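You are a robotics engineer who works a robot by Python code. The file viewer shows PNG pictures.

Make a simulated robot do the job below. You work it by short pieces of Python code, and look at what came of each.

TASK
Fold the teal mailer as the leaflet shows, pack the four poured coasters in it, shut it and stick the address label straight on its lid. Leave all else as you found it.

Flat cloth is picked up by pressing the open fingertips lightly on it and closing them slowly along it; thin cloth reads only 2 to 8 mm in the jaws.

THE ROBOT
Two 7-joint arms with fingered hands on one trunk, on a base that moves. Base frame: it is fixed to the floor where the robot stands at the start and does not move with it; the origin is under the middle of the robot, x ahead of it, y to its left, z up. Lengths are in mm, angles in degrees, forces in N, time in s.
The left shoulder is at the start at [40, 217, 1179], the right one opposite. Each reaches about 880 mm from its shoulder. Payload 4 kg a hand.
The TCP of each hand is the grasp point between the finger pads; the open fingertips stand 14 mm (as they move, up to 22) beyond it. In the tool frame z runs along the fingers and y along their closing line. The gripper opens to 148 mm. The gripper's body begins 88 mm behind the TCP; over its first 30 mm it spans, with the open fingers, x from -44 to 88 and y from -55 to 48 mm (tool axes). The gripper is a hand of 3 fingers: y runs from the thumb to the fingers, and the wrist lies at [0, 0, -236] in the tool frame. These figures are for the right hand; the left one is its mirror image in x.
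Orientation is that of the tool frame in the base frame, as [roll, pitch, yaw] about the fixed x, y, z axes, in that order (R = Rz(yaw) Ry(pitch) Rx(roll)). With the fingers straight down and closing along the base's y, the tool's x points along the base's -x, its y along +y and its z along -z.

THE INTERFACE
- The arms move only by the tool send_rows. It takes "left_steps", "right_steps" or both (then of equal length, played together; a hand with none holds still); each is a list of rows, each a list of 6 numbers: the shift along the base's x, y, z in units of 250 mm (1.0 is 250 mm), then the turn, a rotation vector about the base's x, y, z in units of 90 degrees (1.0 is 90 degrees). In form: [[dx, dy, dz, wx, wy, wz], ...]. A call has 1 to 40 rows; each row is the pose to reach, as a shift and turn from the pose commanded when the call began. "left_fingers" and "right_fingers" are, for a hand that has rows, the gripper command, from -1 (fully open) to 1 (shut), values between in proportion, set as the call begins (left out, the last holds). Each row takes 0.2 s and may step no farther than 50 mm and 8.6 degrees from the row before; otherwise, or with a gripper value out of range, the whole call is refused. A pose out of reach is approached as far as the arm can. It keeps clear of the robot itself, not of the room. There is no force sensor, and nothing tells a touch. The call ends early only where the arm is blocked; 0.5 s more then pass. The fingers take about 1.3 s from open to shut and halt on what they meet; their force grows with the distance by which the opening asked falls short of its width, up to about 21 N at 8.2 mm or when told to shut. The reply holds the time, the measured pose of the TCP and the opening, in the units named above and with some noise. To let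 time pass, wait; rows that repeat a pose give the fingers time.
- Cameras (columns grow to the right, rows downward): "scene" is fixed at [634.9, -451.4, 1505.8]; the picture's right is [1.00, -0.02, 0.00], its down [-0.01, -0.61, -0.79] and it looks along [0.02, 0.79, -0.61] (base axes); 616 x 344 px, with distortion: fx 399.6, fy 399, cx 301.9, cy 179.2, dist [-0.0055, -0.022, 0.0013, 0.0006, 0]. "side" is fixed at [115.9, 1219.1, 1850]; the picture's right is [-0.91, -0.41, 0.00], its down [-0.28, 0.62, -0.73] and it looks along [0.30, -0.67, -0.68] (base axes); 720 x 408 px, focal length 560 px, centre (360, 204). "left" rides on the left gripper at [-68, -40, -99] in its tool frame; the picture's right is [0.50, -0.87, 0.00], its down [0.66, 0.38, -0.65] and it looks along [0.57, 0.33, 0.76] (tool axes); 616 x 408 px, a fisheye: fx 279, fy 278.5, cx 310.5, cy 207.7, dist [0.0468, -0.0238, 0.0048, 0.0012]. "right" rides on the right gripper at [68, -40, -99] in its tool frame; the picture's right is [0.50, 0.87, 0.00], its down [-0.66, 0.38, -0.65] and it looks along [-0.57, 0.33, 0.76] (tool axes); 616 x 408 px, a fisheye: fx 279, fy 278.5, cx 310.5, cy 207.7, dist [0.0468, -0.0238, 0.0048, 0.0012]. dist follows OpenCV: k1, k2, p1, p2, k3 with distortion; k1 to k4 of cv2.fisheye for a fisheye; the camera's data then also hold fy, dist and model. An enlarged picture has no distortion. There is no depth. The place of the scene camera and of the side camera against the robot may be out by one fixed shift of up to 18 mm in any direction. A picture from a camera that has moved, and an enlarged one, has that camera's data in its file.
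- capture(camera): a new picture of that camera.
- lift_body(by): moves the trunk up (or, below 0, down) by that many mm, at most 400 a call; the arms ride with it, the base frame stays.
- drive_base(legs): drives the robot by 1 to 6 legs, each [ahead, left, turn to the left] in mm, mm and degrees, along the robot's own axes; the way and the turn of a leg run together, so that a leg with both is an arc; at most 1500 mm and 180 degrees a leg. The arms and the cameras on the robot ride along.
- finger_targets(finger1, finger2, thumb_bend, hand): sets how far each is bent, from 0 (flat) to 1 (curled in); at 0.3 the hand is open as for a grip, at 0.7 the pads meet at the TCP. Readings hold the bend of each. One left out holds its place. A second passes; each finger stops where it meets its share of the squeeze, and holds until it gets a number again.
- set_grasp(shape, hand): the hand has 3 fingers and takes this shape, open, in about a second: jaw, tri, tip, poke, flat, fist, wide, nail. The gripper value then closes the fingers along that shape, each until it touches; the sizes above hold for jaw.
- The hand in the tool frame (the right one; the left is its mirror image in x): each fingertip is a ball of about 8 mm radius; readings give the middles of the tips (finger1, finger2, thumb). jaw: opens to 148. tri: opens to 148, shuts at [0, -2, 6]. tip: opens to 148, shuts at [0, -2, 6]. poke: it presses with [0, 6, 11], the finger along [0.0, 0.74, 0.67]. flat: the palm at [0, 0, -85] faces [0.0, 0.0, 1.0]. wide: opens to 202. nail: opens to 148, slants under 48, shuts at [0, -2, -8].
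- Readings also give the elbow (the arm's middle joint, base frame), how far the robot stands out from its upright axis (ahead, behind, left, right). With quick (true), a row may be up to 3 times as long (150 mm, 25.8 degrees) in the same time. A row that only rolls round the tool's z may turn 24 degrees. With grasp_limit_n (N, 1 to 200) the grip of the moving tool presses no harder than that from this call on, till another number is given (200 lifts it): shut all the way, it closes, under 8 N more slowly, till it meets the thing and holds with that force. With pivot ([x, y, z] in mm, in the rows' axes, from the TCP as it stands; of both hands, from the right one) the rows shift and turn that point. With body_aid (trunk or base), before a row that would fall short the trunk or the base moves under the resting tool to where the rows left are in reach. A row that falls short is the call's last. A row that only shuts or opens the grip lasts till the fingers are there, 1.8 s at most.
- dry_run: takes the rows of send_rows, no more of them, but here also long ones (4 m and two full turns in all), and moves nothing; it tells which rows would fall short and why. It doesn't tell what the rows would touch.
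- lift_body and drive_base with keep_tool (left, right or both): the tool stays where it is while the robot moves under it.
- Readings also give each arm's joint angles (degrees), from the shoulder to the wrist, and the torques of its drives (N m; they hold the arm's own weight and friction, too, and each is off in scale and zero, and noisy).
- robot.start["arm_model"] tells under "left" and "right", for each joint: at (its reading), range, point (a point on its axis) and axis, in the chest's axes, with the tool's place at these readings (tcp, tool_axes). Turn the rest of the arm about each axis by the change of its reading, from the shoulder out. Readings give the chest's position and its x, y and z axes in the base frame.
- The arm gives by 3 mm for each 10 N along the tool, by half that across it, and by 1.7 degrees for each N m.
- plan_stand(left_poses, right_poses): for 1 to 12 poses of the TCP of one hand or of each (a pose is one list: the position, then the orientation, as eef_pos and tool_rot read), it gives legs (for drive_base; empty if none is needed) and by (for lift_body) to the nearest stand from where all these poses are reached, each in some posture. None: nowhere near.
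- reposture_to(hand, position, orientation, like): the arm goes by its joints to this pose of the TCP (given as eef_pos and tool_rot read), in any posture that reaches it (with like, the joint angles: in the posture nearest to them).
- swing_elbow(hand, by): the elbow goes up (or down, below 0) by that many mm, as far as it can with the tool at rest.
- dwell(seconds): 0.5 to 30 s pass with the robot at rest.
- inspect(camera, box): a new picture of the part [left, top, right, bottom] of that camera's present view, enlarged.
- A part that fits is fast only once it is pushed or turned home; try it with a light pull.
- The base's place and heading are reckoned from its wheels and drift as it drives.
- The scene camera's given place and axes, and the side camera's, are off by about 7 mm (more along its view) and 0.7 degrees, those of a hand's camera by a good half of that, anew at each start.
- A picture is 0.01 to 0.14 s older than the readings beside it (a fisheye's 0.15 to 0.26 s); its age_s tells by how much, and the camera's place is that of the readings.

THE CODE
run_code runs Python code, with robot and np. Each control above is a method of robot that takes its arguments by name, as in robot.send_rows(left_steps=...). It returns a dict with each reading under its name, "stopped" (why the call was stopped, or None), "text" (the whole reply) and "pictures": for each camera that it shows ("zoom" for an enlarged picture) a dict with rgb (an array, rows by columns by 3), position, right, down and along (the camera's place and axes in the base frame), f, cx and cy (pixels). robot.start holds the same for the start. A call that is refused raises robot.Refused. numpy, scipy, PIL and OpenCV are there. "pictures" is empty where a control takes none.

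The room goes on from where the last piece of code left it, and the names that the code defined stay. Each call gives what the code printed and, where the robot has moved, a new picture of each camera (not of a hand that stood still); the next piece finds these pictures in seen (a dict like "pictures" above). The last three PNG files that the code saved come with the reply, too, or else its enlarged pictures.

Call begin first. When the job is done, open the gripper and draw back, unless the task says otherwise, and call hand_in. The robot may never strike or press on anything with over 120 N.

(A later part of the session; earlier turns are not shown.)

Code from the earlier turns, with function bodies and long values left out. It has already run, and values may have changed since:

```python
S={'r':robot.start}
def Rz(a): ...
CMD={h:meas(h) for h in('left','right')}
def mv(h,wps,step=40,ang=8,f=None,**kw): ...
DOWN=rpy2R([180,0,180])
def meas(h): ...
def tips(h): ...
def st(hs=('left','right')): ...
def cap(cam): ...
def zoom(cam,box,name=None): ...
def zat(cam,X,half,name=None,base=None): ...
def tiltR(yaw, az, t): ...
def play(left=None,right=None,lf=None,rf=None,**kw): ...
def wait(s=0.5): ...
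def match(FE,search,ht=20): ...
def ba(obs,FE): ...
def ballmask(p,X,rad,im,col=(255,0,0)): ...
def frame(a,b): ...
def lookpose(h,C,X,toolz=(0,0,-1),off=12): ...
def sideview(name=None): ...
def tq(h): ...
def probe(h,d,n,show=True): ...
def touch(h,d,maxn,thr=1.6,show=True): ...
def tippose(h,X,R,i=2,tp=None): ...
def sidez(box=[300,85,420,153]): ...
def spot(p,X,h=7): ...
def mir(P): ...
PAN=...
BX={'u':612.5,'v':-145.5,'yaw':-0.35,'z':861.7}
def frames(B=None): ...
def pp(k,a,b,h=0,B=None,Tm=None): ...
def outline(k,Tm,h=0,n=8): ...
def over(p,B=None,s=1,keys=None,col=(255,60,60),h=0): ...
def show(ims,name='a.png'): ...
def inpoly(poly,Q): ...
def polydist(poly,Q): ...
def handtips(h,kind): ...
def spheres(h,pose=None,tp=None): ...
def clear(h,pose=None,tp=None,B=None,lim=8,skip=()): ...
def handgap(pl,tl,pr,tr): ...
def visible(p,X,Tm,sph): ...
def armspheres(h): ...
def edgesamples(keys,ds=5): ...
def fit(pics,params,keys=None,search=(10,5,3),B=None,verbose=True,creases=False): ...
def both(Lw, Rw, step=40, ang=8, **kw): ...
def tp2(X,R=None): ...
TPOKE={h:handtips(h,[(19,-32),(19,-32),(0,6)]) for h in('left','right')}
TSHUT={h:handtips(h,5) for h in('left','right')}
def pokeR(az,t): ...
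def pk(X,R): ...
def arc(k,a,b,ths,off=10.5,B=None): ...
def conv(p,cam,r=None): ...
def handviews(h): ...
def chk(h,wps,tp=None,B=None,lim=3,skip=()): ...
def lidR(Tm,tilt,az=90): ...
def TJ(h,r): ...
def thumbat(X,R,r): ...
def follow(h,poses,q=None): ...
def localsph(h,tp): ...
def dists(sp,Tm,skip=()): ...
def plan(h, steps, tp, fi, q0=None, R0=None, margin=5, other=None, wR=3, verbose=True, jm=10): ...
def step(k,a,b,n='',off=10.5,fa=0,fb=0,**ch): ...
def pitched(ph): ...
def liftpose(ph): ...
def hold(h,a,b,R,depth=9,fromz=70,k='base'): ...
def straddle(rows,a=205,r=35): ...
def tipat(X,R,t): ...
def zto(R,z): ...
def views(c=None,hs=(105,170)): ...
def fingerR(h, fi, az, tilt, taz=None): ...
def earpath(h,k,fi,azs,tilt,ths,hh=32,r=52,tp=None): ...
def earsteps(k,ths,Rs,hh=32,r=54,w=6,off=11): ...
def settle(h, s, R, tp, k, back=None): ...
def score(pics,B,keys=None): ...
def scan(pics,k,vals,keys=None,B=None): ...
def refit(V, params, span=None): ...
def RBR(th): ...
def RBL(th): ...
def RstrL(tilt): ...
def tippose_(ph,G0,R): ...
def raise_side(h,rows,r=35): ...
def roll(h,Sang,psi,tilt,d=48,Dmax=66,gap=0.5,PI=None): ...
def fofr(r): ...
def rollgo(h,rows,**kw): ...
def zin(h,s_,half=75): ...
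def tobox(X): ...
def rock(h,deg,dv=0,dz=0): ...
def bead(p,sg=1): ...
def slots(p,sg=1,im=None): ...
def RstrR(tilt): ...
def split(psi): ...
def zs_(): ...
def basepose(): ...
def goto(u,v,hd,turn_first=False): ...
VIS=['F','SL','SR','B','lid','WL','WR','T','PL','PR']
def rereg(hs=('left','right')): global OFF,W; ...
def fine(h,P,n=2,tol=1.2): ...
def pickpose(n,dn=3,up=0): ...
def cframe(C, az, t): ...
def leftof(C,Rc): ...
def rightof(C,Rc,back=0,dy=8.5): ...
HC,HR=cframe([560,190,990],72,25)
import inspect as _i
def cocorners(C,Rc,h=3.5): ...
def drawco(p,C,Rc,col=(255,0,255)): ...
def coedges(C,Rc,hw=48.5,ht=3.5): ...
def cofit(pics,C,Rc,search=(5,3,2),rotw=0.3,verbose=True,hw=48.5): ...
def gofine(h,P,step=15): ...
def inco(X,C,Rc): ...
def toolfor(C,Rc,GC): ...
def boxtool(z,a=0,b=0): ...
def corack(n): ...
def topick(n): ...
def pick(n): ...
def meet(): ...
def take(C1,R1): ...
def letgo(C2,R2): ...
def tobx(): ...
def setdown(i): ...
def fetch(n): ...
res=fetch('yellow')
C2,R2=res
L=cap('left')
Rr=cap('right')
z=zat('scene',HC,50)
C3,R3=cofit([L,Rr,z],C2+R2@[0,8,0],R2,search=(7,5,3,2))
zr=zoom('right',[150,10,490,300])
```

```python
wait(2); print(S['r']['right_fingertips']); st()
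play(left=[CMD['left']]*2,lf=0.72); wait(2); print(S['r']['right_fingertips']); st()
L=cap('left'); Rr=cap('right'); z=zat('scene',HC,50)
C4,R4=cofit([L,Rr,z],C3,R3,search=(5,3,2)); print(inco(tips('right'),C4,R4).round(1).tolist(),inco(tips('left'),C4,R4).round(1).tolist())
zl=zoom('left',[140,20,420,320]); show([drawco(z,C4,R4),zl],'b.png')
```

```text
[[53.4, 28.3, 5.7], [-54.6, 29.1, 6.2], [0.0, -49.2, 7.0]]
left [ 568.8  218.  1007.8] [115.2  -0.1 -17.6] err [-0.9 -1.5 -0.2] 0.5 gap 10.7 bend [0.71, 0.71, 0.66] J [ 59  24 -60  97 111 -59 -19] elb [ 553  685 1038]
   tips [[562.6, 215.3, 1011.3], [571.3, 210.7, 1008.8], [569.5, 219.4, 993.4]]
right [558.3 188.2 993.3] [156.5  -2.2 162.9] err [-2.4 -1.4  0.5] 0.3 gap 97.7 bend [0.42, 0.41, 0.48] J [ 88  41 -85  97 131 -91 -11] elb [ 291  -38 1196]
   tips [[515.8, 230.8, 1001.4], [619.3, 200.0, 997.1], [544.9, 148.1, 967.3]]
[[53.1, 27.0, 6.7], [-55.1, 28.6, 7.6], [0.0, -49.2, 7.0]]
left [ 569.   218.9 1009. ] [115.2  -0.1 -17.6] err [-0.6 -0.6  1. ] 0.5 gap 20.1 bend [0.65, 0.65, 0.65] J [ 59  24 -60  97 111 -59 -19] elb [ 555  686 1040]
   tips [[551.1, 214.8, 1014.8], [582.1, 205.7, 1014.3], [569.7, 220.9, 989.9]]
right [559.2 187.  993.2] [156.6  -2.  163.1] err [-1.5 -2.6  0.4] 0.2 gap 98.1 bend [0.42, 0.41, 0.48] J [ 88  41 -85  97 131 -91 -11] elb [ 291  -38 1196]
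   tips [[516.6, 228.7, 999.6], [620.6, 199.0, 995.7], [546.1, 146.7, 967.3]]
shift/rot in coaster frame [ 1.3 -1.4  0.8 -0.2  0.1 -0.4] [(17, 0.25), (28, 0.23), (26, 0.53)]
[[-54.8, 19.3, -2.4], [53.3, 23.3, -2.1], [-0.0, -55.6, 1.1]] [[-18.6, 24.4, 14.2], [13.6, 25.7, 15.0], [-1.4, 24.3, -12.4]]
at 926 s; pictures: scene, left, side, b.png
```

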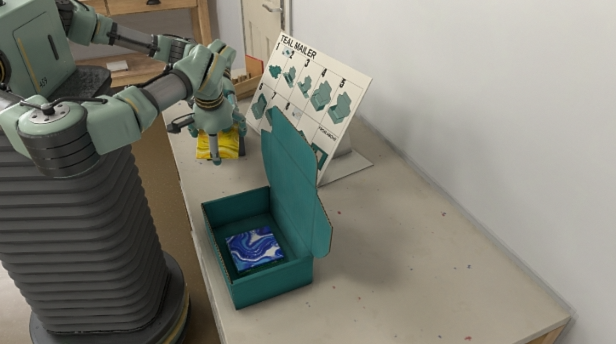

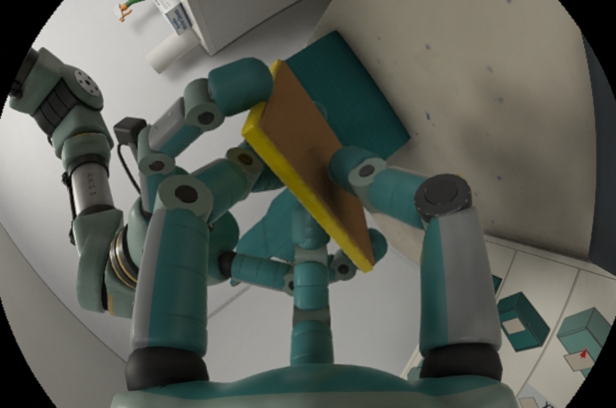

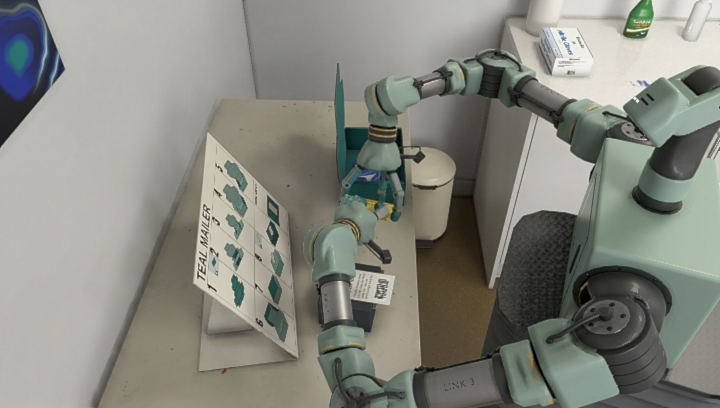

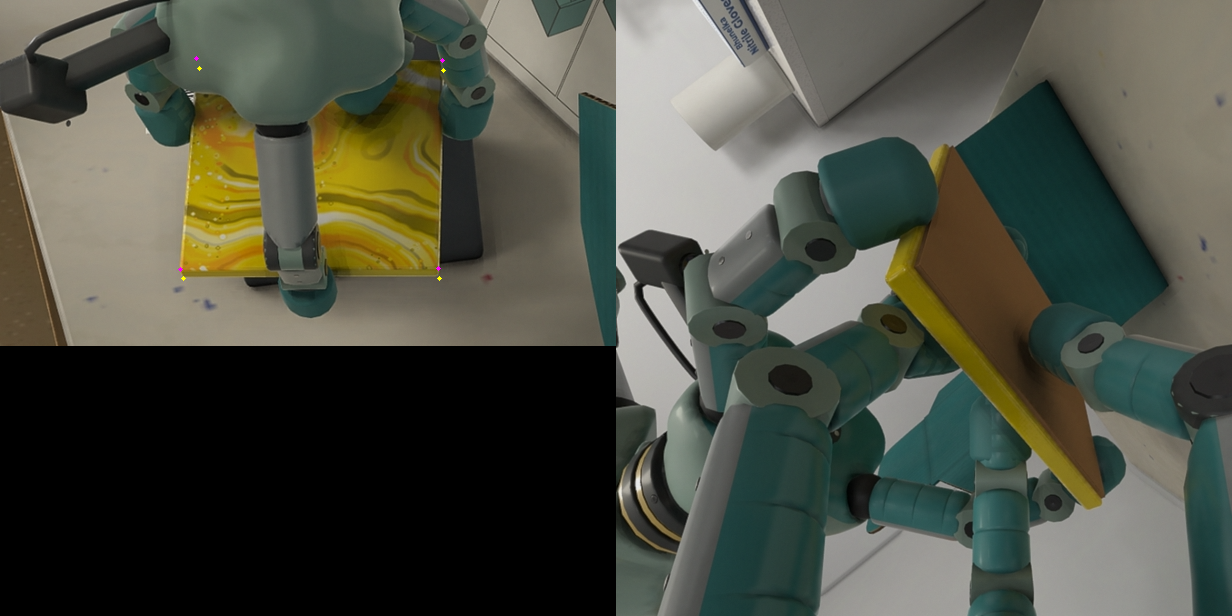

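```python
ok=letgo(C4,R4); print(ok)
if ok:
    tobx(); print(gofine('right',boxtool(900,0.5,1),step=12)); setdown(2)
```

```text
[[52.8, 28.6, 5.8], [-55.1, 28.6, 7.6], [0.0, -49.2, 7.0]]
shift/rot in coaster frame [-0.2 -0.   0.1  0.2 -0.1 -0.1] [(18, 0.25), (29, 0.19)]
[[-54.4, 20.8, -1.7], [53.5, 23.4, -2.4], [0.3, -55.6, 1.2]] [[-20.5, 24.8, 14.8], [14.3, 25.8, 17.2], [-1.8, 25.0, -14.6]]
[[52.8, 28.6, 5.8], [-55.1, 28.6, 7.6], [0.0, -49.2, 7.0]]
True
[ 0.3  0.7 -0.1]
[[52.8, 28.6, 5.8], [-55.1, 28.6, 7.6], [0.0, -49.2, 7.0]]
[ 0.7  0.5 -0. ]
[564.9 -73.8 892.3] meas [562.8 -76.  892.4] F 0 tips z [886.6 884.8 885.3]
[564.9 -73.8 890.8] meas [563.7 -75.9 891. ] F 0.2 tips z [885.2 883.4 883.9]
[564.9 -73.8 889.3] meas [564.9 -75.8 887.3] F 0.9 tips z [881.6 879.6 880.3]
[564.9 -73.8 887.8] meas [563.  -75.6 888.3] F 2.6 tips z [882.5 880.7 881.3]
[[60.1, 35.8, 5.6], [-60.3, 34.0, 5.6], [-0.5, -69.5, 5.8]]
at 948 s; pictures: scene, right, left, side, b.png
```

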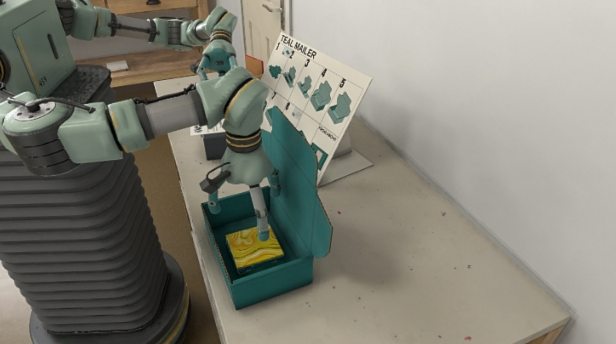

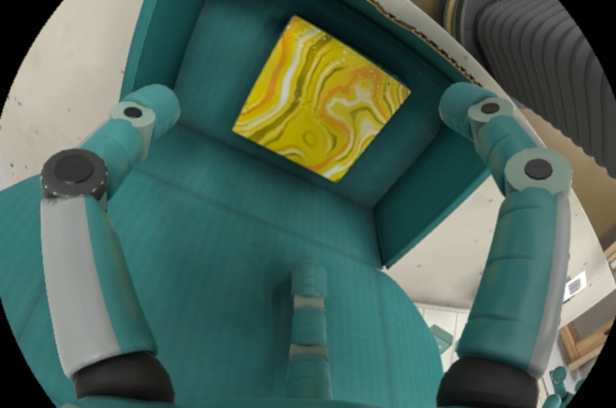

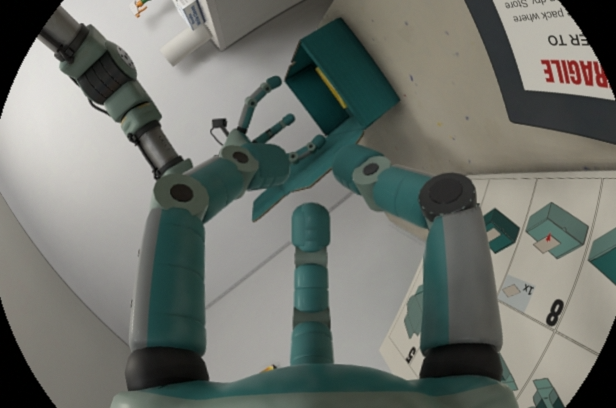

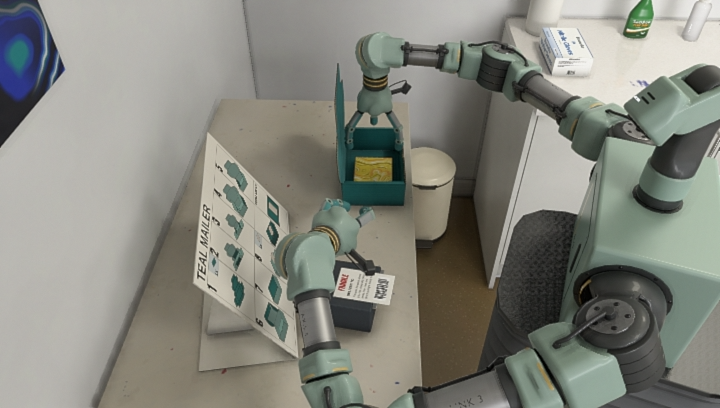

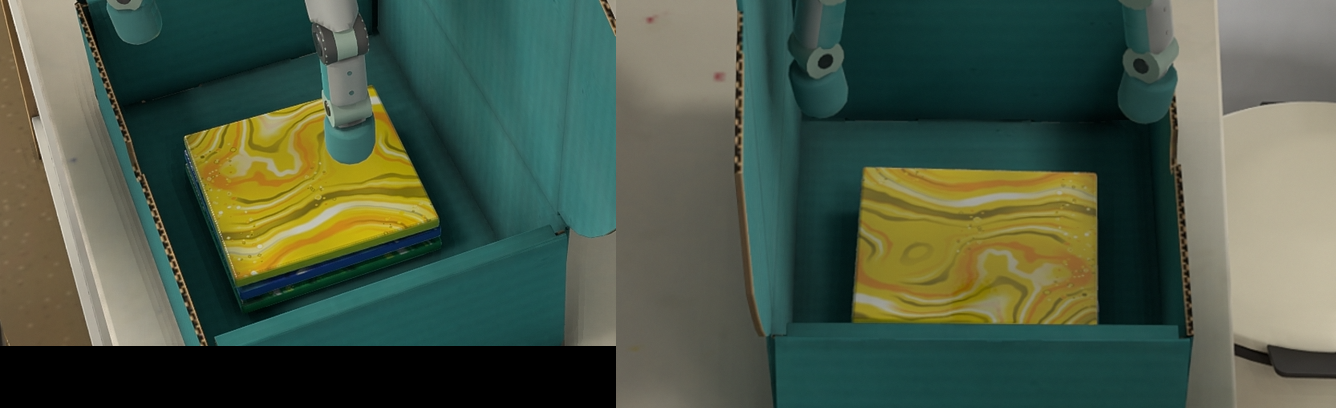

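```python
res=fetch('red')
```

```text
[ 0.9  1.2 -0.7]
shift/rot in coaster frame [ 1.8 -2.7  0.7 -1.4 -0.3  0.2] [(42, 0.08)]
[[-21.7  58.8  19.8]
 [ 19.9  58.7  19.5]
 [ -0.7  59.4 -16.7]]
gap 10.5
shift/rot in coaster frame [-0.5 -0.6  0.5  0.1 -0.4 -2.6] [(36, 0.04)]
[[-9.1 30.7  9.5]
 [ 2.7 29.1  7.8]
 [-1.8 28.1 -9.8]]
[1.2 1.1 0.5] 10.5
shift/rot in coaster frame [-0.1 -1.   1.1 -1.7  6.  -2.7] [(37, 0.12), (24, 0.21)]
[ 0.   0.6 -0.4]
[[-63.5, 38.4, -2.1], [61.8, 41.3, -0.5], [2.3, -68.5, -0.1]]
[[52.6, 27.1, 6.4], [-56.9, 29.6, 7.0], [-0.6, -52.2, 7.4]]
shift/rot in coaster frame [ 1.   3.2 -1.   0.5 -0.  -1.1] [(13, 0.16), (21, 0.26)]
[[-55.3, 25.6, -1.7], [54.0, 33.2, -0.4], [1.5, -51.1, -0.7]]
at 984 s; pictures: scene, right, left, side, a.png
```

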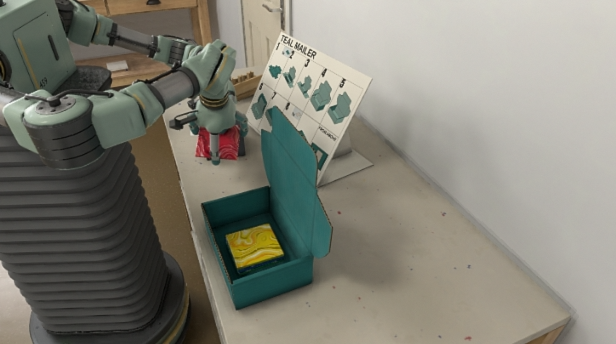

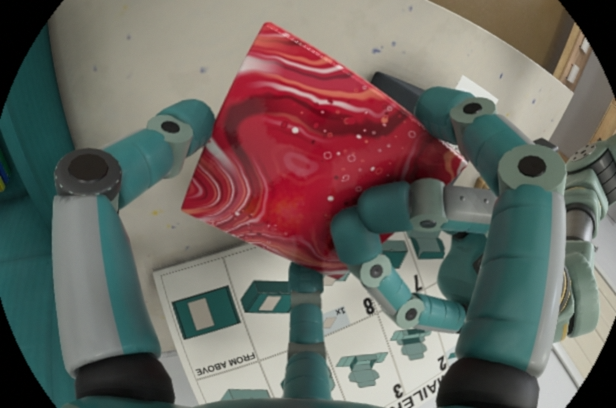

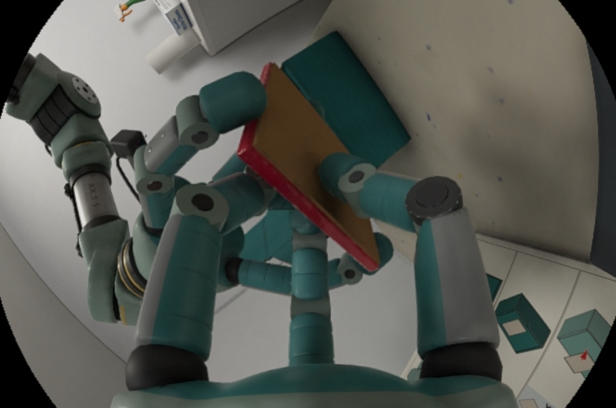

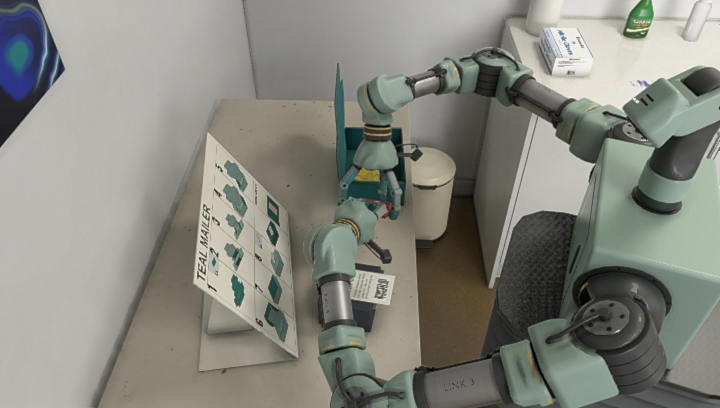

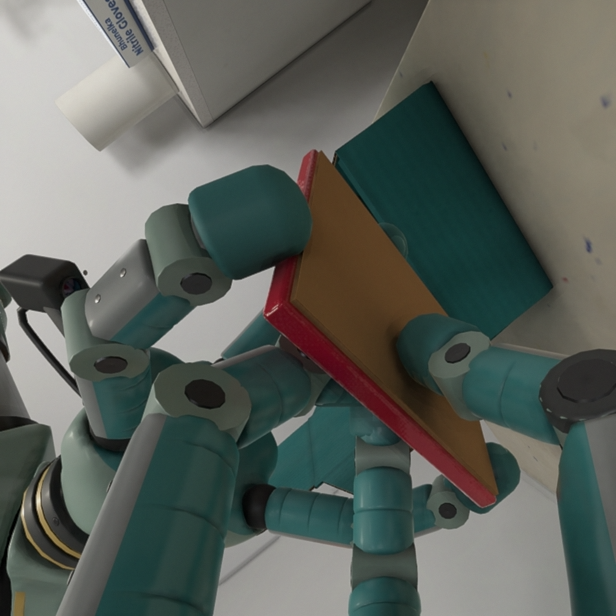

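```python
C2,R2=res; L=cap('left'); Rr=cap('right'); z=zat('scene',HC,50)
C3,R3=cofit([L,Rr,z],C2+R2@[0,3,0],R2,search=(6,4,3,2)); print(inco(tips('right'),C3,R3).round(1).tolist(),inco(tips('left'),C3,R3).round(1).tolist())
play(left=[CMD['left']]*2,lf=0.72); wait(2); print(S['r']['right_fingertips'])
L=cap('left'); Rr=cap('right'); z=zat('scene',HC,50)
C4,R4=cofit([L,Rr,z],C3,R3,search=(5,3,2)); print(inco(tips('right'),C4,R4).round(1).tolist(),inco(tips('left'),C4,R4).round(1).tolist())
zl=zoom('left',[140,20,420,320]); show([drawco(z,C4,R4),zl],'b.png'); show([drawco(L,C4,R4),drawco(Rr,C4,R4)],'a.png')
```

```text
shift/rot in coaster frame [-0.2  0.9  0.5  1.6  0.1  0.6] [(16, 0.08), (26, 0.17), (10, 0.89)]
[[-54.9, 22.2, -2.9], [54.4, 28.6, -1.7], [1.1, -55.1, 0.3]] [[-9.0, 28.7, 10.3], [2.4, 24.1, 9.4], [-2.4, 25.2, -8.5]]
[[52.6, 27.1, 6.4], [-56.9, 29.6, 7.0], [-0.3, -52.5, 6.2]]
shift/rot in coaster frame [ 1.2 -1.1  0.5 -0.4 -0.  -0.1] [(13, 0.05), (28, 0.14), (17, 0.57)]
[[-55.8, 22.1, -3.0], [53.5, 28.6, -1.8], [-0.1, -55.4, 1.0]] [[-13.0, 30.3, 11.1], [4.0, 27.3, 12.9], [-2.6, 27.1, -11.3]]
at 988 s; pictures: scene, left, side, b.png, a.png
```

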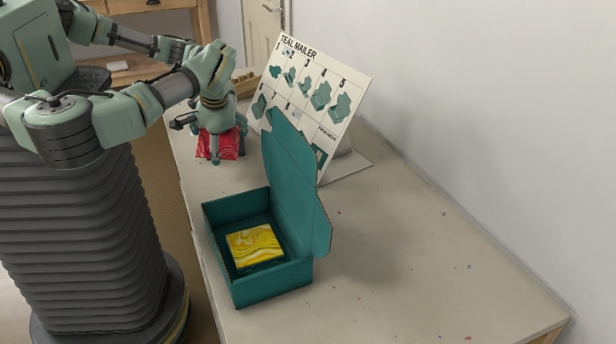

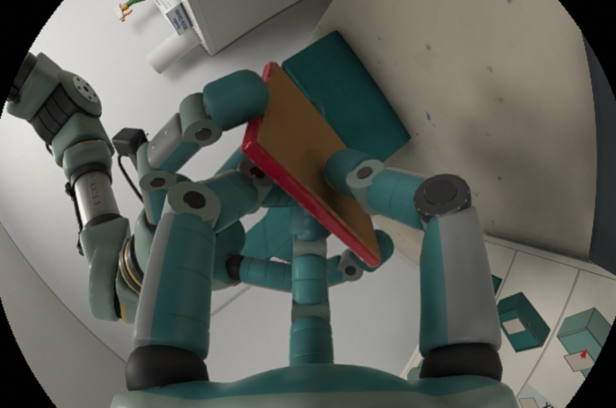

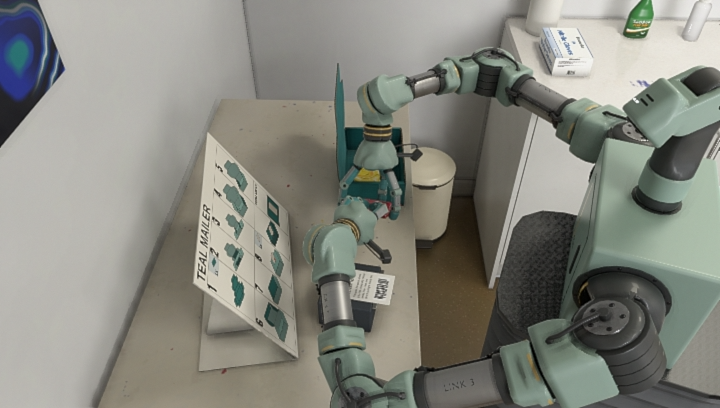

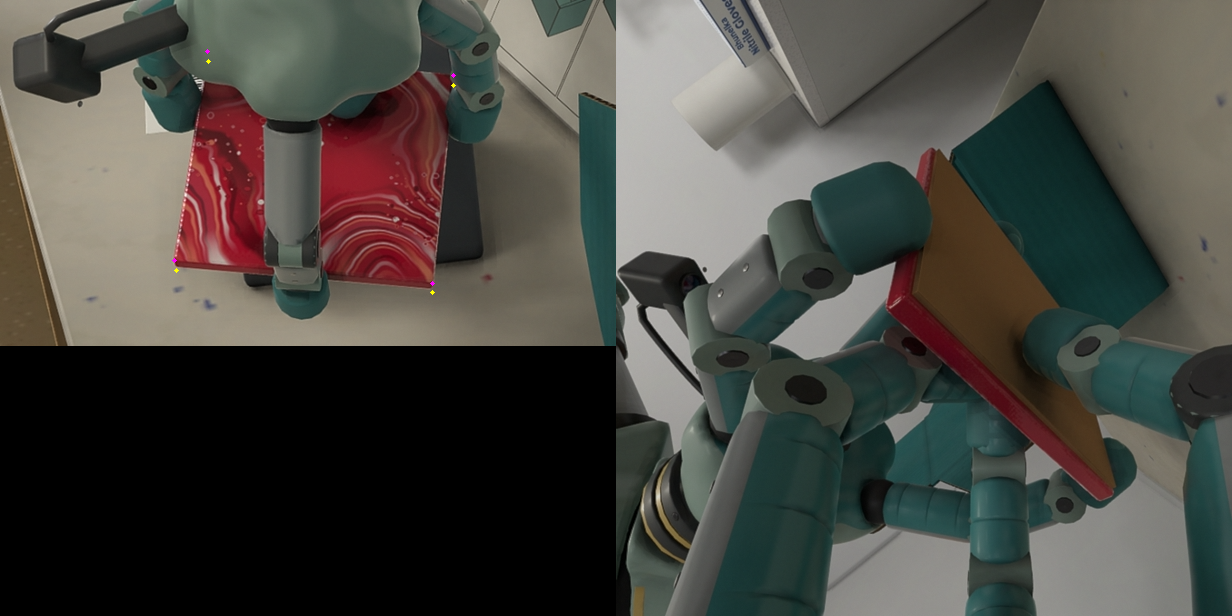

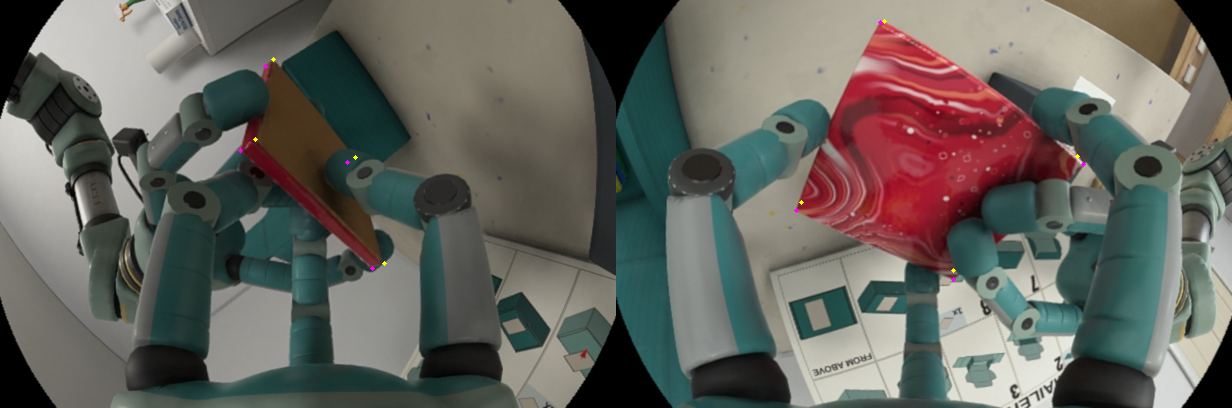

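```python
ok=letgo(C4,R4); print(ok)
if ok:
    tobx(); P=boxtool(907,0.5,1); print(gofine('right',(P[0],Rz(2)@P[1]),step=12)); setdown(3)
```

```text
[[52.6, 27.1, 6.4], [-56.6, 31.4, 7.4], [-0.3, -52.5, 6.2]]
shift/rot in coaster frame [-0.2 -0.   0.1  0.1 -0.   0.2] [(17, 0.06), (30, 0.21)]
[[-55.6, 22.3, -3.0], [53.4, 30.3, -2.3], [-0.1, -55.4, 1.1]] [[-23.4, 24.5, 12.4], [12.0, 28.2, 17.9], [-2.5, 26.1, -16.3]]
[[52.6, 27.1, 6.4], [-56.6, 31.4, 7.4], [-0.3, -52.5, 6.2]]
True
[ 0.5  0.3 -0.4]
[[51.8, 27.8, 6.1], [-56.6, 31.4, 7.4], [-0.3, -52.5, 6.2]]
[-0.3 -0.2  0.1]
[562.5 -70.6 899.7] meas [561.5 -72.8 900.8] F 0 tips z [894.8 893.7 894.2]
[562.5 -70.6 898.2] meas [559.6 -71.7 898. ] F 1.5 tips z [892.  890.7 891.6]
[562.5 -70.6 896.7] meas [561.6 -71.6 897.2] F 3.7 tips z [890.7 890.  890.8]
[[58.9, 34.3, 6.6], [-59.9, 34.5, 6.1], [0.0, -69.1, 6.2]]
at 1008 s; pictures: scene, right, left, side, b.png
```

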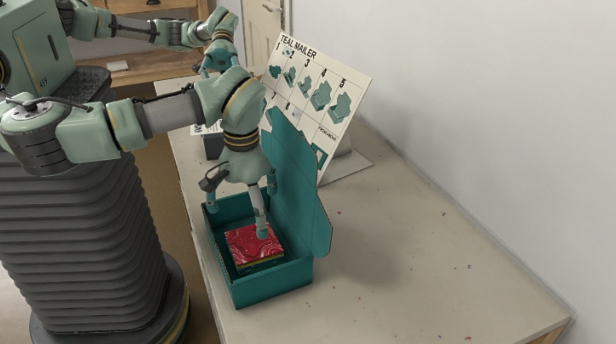

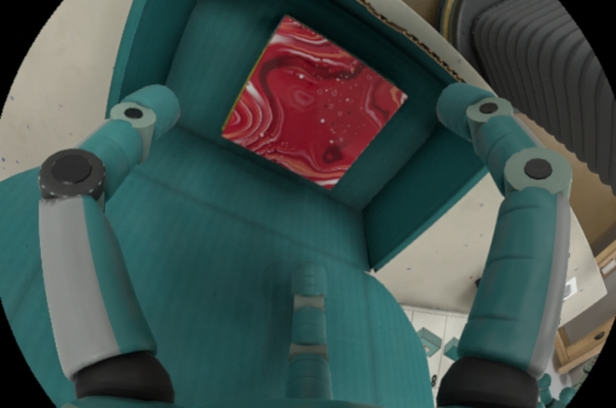

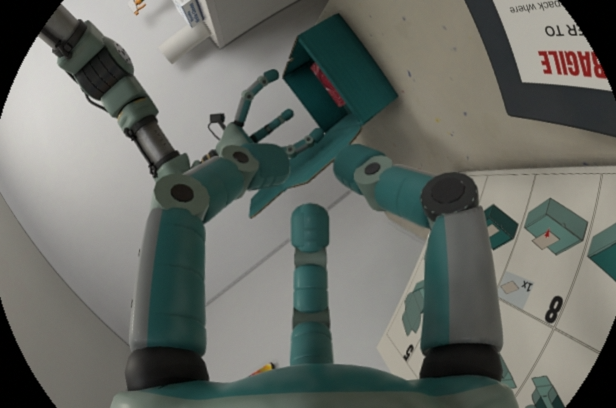

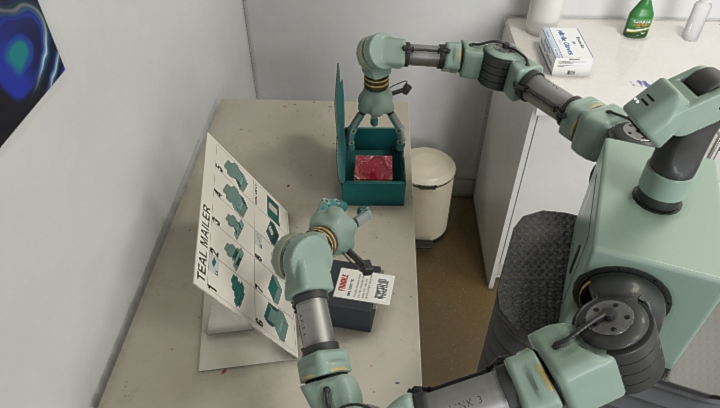

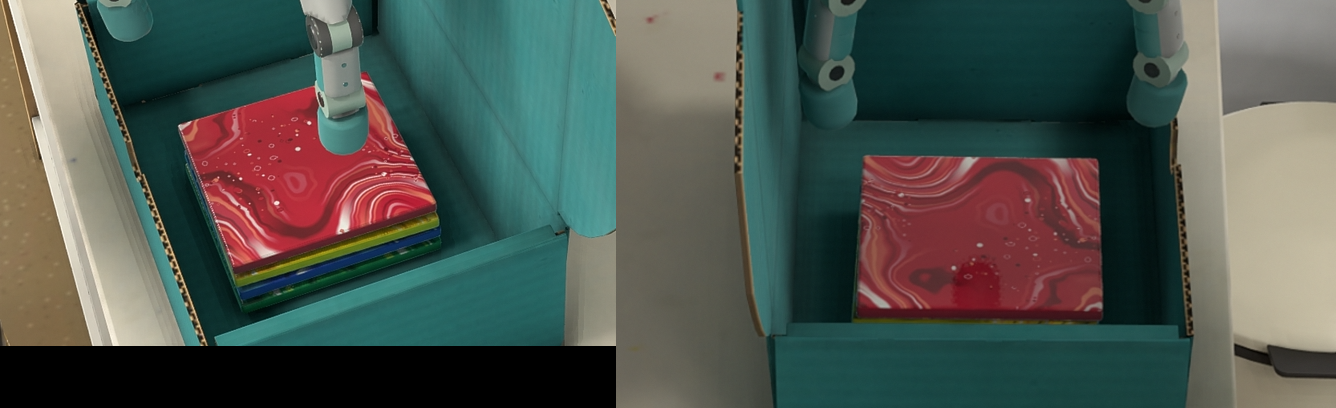

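```python
p,R=CMD['right']; mv('right',[(p+[-10,0,70],R),((430,90,1100),Rz(-30)@DOWN)],step=35,f=-1,grasp_limit_n=200)
mv('left',[((590,340,1090),tiltR(-185,-108,35)),((540,400,1080),Rz(-190)@DOWN)],f=-1); st()
L=cap('left'); zl=zat('left',[575,358,936],130); zs=zat('side',[575,358,936],55); zc=zat('scene',[575,358,936],45)
show([L,zl],'a.png'); show([zs,zc],'b.png')
for k in('lid','WL','WR','T','B','F','IL','PL'): print(k,PAN[k])
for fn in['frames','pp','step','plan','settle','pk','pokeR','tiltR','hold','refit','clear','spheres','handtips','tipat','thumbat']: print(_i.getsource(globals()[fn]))
print(TSHUT,TPOKE)
```

```text
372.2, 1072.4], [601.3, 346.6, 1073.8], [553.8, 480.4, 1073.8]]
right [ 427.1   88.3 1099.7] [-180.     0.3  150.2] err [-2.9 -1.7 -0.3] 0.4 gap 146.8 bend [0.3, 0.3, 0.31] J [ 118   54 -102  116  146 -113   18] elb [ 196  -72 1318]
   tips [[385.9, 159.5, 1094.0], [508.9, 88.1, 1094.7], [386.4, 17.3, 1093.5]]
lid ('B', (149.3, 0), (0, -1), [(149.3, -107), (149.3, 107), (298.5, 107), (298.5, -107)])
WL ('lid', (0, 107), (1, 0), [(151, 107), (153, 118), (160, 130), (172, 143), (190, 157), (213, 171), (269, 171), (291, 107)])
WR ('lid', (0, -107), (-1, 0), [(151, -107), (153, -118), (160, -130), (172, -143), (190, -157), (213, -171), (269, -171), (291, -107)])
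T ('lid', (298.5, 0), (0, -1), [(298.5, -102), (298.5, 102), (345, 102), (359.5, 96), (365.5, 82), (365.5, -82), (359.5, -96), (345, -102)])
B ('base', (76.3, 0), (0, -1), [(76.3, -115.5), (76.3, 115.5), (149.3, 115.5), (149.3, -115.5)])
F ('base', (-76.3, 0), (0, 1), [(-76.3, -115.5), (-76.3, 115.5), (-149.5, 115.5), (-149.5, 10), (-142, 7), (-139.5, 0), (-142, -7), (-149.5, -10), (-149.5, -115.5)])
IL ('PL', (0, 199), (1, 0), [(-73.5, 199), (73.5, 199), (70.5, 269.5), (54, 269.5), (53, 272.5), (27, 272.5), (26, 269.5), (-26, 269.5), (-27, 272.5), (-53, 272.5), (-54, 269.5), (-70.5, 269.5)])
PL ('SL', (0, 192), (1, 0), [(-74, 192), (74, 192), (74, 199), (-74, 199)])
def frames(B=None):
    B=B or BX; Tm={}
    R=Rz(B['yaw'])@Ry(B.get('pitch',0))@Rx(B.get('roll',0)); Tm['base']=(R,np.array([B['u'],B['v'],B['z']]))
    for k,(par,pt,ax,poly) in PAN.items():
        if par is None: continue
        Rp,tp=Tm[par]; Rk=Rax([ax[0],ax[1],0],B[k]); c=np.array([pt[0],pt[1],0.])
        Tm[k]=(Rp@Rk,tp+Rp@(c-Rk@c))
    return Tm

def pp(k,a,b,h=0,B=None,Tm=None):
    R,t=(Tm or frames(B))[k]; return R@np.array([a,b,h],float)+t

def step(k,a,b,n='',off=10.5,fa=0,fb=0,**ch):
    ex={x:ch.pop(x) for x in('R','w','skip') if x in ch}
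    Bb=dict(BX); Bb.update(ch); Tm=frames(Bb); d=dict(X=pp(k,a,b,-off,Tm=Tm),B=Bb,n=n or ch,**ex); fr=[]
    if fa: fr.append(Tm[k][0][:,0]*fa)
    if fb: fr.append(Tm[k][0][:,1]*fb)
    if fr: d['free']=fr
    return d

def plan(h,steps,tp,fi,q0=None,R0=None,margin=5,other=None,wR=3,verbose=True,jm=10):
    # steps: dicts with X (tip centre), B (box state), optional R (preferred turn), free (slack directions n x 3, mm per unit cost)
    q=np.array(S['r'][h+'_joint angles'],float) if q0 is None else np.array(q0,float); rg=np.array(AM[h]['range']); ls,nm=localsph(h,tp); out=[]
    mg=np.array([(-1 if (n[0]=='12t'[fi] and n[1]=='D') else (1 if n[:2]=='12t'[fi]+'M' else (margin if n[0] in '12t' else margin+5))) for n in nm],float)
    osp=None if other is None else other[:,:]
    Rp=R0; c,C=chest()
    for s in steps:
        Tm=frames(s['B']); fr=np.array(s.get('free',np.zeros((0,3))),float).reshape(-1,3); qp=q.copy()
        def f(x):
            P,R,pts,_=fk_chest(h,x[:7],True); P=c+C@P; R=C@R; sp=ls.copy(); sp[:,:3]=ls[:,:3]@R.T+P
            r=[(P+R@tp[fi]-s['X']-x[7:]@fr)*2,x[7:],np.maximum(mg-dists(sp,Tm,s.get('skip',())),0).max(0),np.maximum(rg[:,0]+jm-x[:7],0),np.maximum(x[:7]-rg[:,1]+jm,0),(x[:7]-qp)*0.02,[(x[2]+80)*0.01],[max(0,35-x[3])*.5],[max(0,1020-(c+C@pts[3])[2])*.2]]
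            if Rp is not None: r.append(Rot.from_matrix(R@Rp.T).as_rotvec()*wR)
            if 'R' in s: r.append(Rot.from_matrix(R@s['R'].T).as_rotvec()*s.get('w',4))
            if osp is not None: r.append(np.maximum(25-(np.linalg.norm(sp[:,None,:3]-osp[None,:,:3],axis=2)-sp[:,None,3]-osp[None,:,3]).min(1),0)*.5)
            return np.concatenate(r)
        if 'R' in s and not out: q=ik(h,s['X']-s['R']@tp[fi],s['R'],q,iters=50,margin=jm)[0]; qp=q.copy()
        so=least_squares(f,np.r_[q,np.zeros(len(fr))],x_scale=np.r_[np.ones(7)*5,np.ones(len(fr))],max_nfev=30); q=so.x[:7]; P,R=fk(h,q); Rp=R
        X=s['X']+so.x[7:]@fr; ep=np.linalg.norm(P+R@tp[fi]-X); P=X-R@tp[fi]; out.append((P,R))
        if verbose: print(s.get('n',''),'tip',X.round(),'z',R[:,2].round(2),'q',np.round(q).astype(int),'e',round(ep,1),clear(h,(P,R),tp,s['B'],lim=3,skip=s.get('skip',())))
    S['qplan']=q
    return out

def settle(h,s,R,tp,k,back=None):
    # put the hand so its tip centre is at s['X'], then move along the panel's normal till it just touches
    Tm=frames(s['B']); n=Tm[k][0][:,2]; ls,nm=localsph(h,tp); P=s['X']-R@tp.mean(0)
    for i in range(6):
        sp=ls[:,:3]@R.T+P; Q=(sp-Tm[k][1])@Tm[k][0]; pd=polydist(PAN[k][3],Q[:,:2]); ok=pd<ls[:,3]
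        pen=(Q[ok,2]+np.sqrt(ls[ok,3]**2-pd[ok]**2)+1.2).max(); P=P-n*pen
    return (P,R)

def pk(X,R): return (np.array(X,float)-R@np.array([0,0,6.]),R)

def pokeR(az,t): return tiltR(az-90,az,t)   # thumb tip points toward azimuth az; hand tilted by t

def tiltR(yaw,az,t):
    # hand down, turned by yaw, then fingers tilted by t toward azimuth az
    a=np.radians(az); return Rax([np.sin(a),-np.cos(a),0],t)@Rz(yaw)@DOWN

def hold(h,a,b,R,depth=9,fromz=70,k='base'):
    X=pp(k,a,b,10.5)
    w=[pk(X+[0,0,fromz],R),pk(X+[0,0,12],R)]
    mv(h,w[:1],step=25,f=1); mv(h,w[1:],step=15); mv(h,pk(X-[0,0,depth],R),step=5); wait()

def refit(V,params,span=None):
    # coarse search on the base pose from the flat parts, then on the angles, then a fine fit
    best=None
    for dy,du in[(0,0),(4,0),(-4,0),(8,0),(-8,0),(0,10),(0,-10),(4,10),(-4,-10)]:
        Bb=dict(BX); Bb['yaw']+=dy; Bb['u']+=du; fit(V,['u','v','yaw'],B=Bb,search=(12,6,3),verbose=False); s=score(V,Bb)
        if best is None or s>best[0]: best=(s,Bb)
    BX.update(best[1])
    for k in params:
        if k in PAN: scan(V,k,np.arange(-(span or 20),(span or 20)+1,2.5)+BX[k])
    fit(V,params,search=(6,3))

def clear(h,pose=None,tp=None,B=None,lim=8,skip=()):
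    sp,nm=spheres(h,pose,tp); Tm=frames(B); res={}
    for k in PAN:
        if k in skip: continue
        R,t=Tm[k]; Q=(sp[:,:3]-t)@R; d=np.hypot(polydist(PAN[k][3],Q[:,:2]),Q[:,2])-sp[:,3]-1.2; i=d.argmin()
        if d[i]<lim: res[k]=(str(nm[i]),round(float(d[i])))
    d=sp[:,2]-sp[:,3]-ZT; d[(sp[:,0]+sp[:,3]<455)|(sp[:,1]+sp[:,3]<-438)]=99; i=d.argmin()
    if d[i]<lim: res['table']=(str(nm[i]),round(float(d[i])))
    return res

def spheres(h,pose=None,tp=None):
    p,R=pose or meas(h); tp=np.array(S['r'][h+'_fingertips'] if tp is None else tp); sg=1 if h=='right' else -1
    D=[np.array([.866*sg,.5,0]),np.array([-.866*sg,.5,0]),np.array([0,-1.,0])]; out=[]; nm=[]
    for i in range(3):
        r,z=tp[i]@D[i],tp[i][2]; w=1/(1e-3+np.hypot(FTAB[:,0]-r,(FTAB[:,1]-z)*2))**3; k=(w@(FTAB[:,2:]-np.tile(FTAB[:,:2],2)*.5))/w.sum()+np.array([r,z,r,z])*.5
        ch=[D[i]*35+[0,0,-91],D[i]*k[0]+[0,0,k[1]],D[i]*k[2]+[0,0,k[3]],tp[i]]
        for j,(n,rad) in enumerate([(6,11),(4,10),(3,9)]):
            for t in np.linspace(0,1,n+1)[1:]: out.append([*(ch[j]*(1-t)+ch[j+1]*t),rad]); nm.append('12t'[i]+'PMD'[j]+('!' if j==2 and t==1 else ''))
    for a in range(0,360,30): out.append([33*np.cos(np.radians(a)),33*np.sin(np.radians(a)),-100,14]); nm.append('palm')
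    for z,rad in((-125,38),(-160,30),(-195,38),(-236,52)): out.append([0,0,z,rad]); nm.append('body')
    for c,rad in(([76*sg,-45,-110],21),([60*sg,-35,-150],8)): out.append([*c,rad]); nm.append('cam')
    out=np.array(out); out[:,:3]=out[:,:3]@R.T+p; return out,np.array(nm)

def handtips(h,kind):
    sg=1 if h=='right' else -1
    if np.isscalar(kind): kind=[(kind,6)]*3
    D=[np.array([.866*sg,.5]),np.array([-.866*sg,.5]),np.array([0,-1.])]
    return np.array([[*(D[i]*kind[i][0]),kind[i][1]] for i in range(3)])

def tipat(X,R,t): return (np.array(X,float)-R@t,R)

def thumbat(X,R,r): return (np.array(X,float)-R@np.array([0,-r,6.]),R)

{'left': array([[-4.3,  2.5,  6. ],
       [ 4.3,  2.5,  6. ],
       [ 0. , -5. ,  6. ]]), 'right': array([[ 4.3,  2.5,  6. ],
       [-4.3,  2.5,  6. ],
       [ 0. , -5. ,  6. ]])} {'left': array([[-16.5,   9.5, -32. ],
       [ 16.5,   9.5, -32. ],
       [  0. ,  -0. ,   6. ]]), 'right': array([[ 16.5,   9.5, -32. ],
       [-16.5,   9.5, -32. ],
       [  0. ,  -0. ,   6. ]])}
at 1013 s; pictures: scene, right, left, side, a.png, b.png
```

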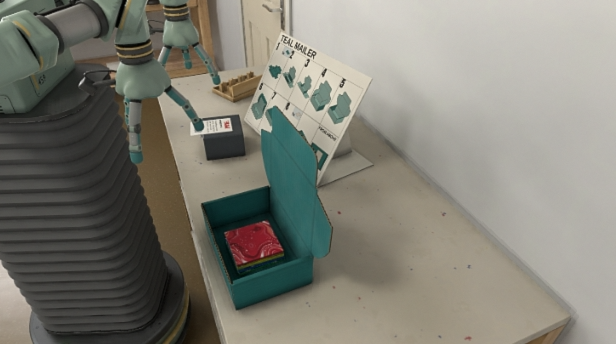

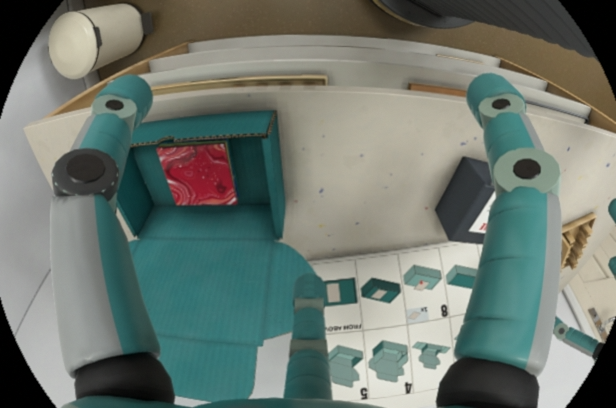

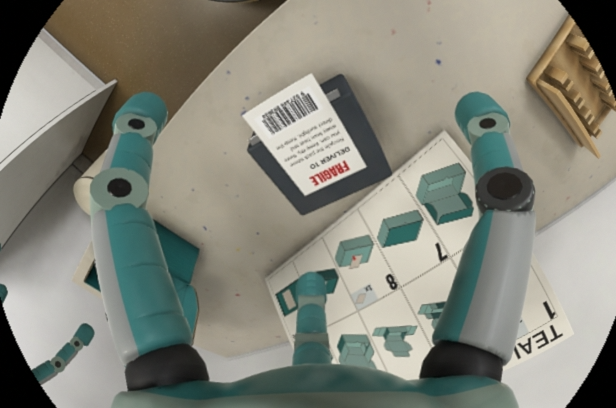

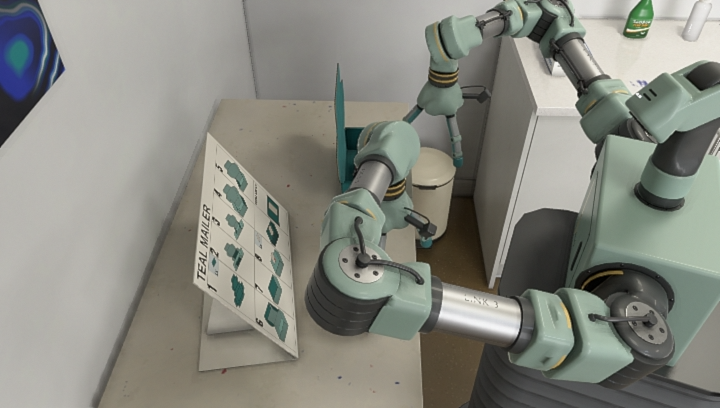

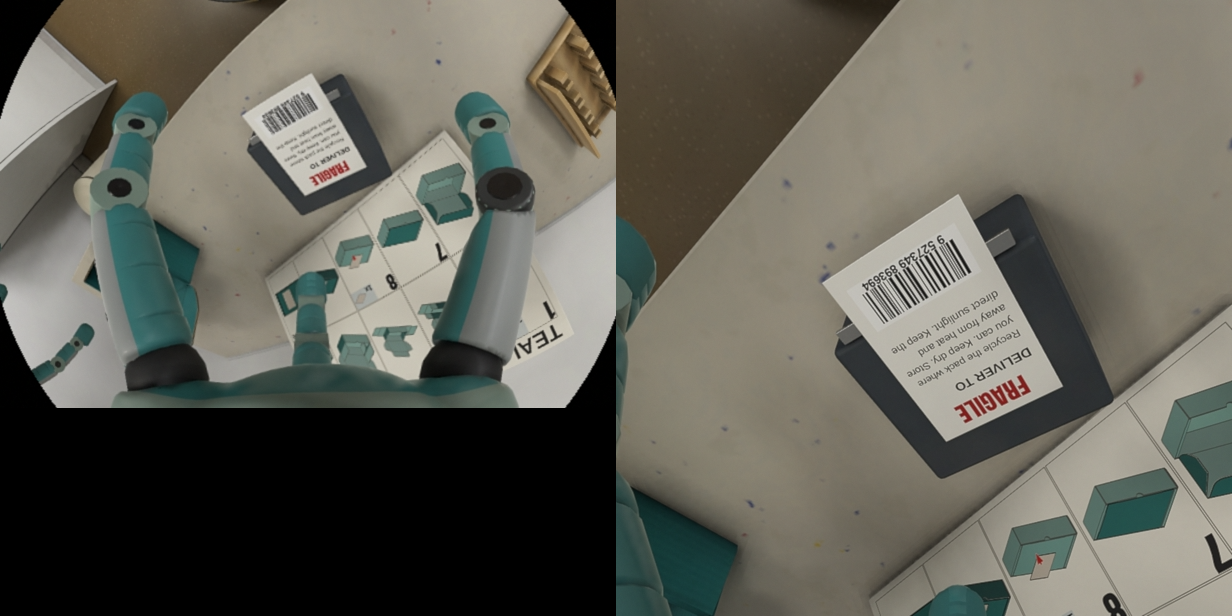

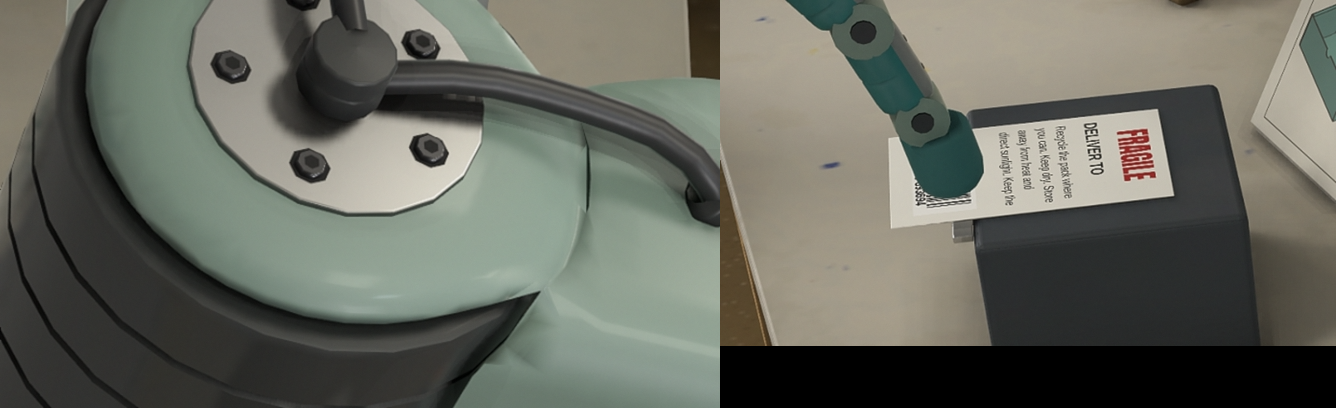

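```python
goto(90,-92,0,turn_first=True); st()
V=[zat('scene',pp('base',0,0,120),150),zat('side',pp('base',0,0,120),110)]
Bc=dict(BX); fit(V,['u','v','yaw','lid'],B=Bc,keys=VIS,search=(6,4,3)); show([over(V[0]),over(V[1])],'b.png'); show([over(cap('left')),over(cap('right'))],'a.png')
```

```text
base [ 85.1 -95.7  -0.5]
left [ 507.4  -34.2 1079.1] [180.   -0.1   8.9] err [0. 0. 0.] 0.0 gap 146.9 bend [0.3, 0.3, 0.31] J [ 109   25  -94  112  141 -106   39] elb [ 455  245 1322]
   tips [[443.4, -85.2, 1072.2], [583.8, -63.5, 1073.6], [494.9, 47.3, 1073.6]]
right [ 504.6 -364.6 1101. ] [179.9   0.2 169.3] err [0. 0. 0.] 0.0 gap 146.8 bend [0.3, 0.3, 0.31] J [ 118   54 -102  116  146 -113   19] elb [ 336 -593 1317]
   tips [[442.4, -310.8, 1095.5], [582.0, -338.0, 1095.9], [489.4, -445.0, 1094.7]]
{'u': 563.1, 'v': -70.4, 'yaw': 1.0, 'lid': -1.6} inl {'F': (31, 31), 'SL': (21, 21), 'SR': (10, 10), 'T': (37, 37), 'WL': (40, 40), 'WR': (58, 58)}
at 1018 s; pictures: scene, right, left, side, b.png, a.png
```

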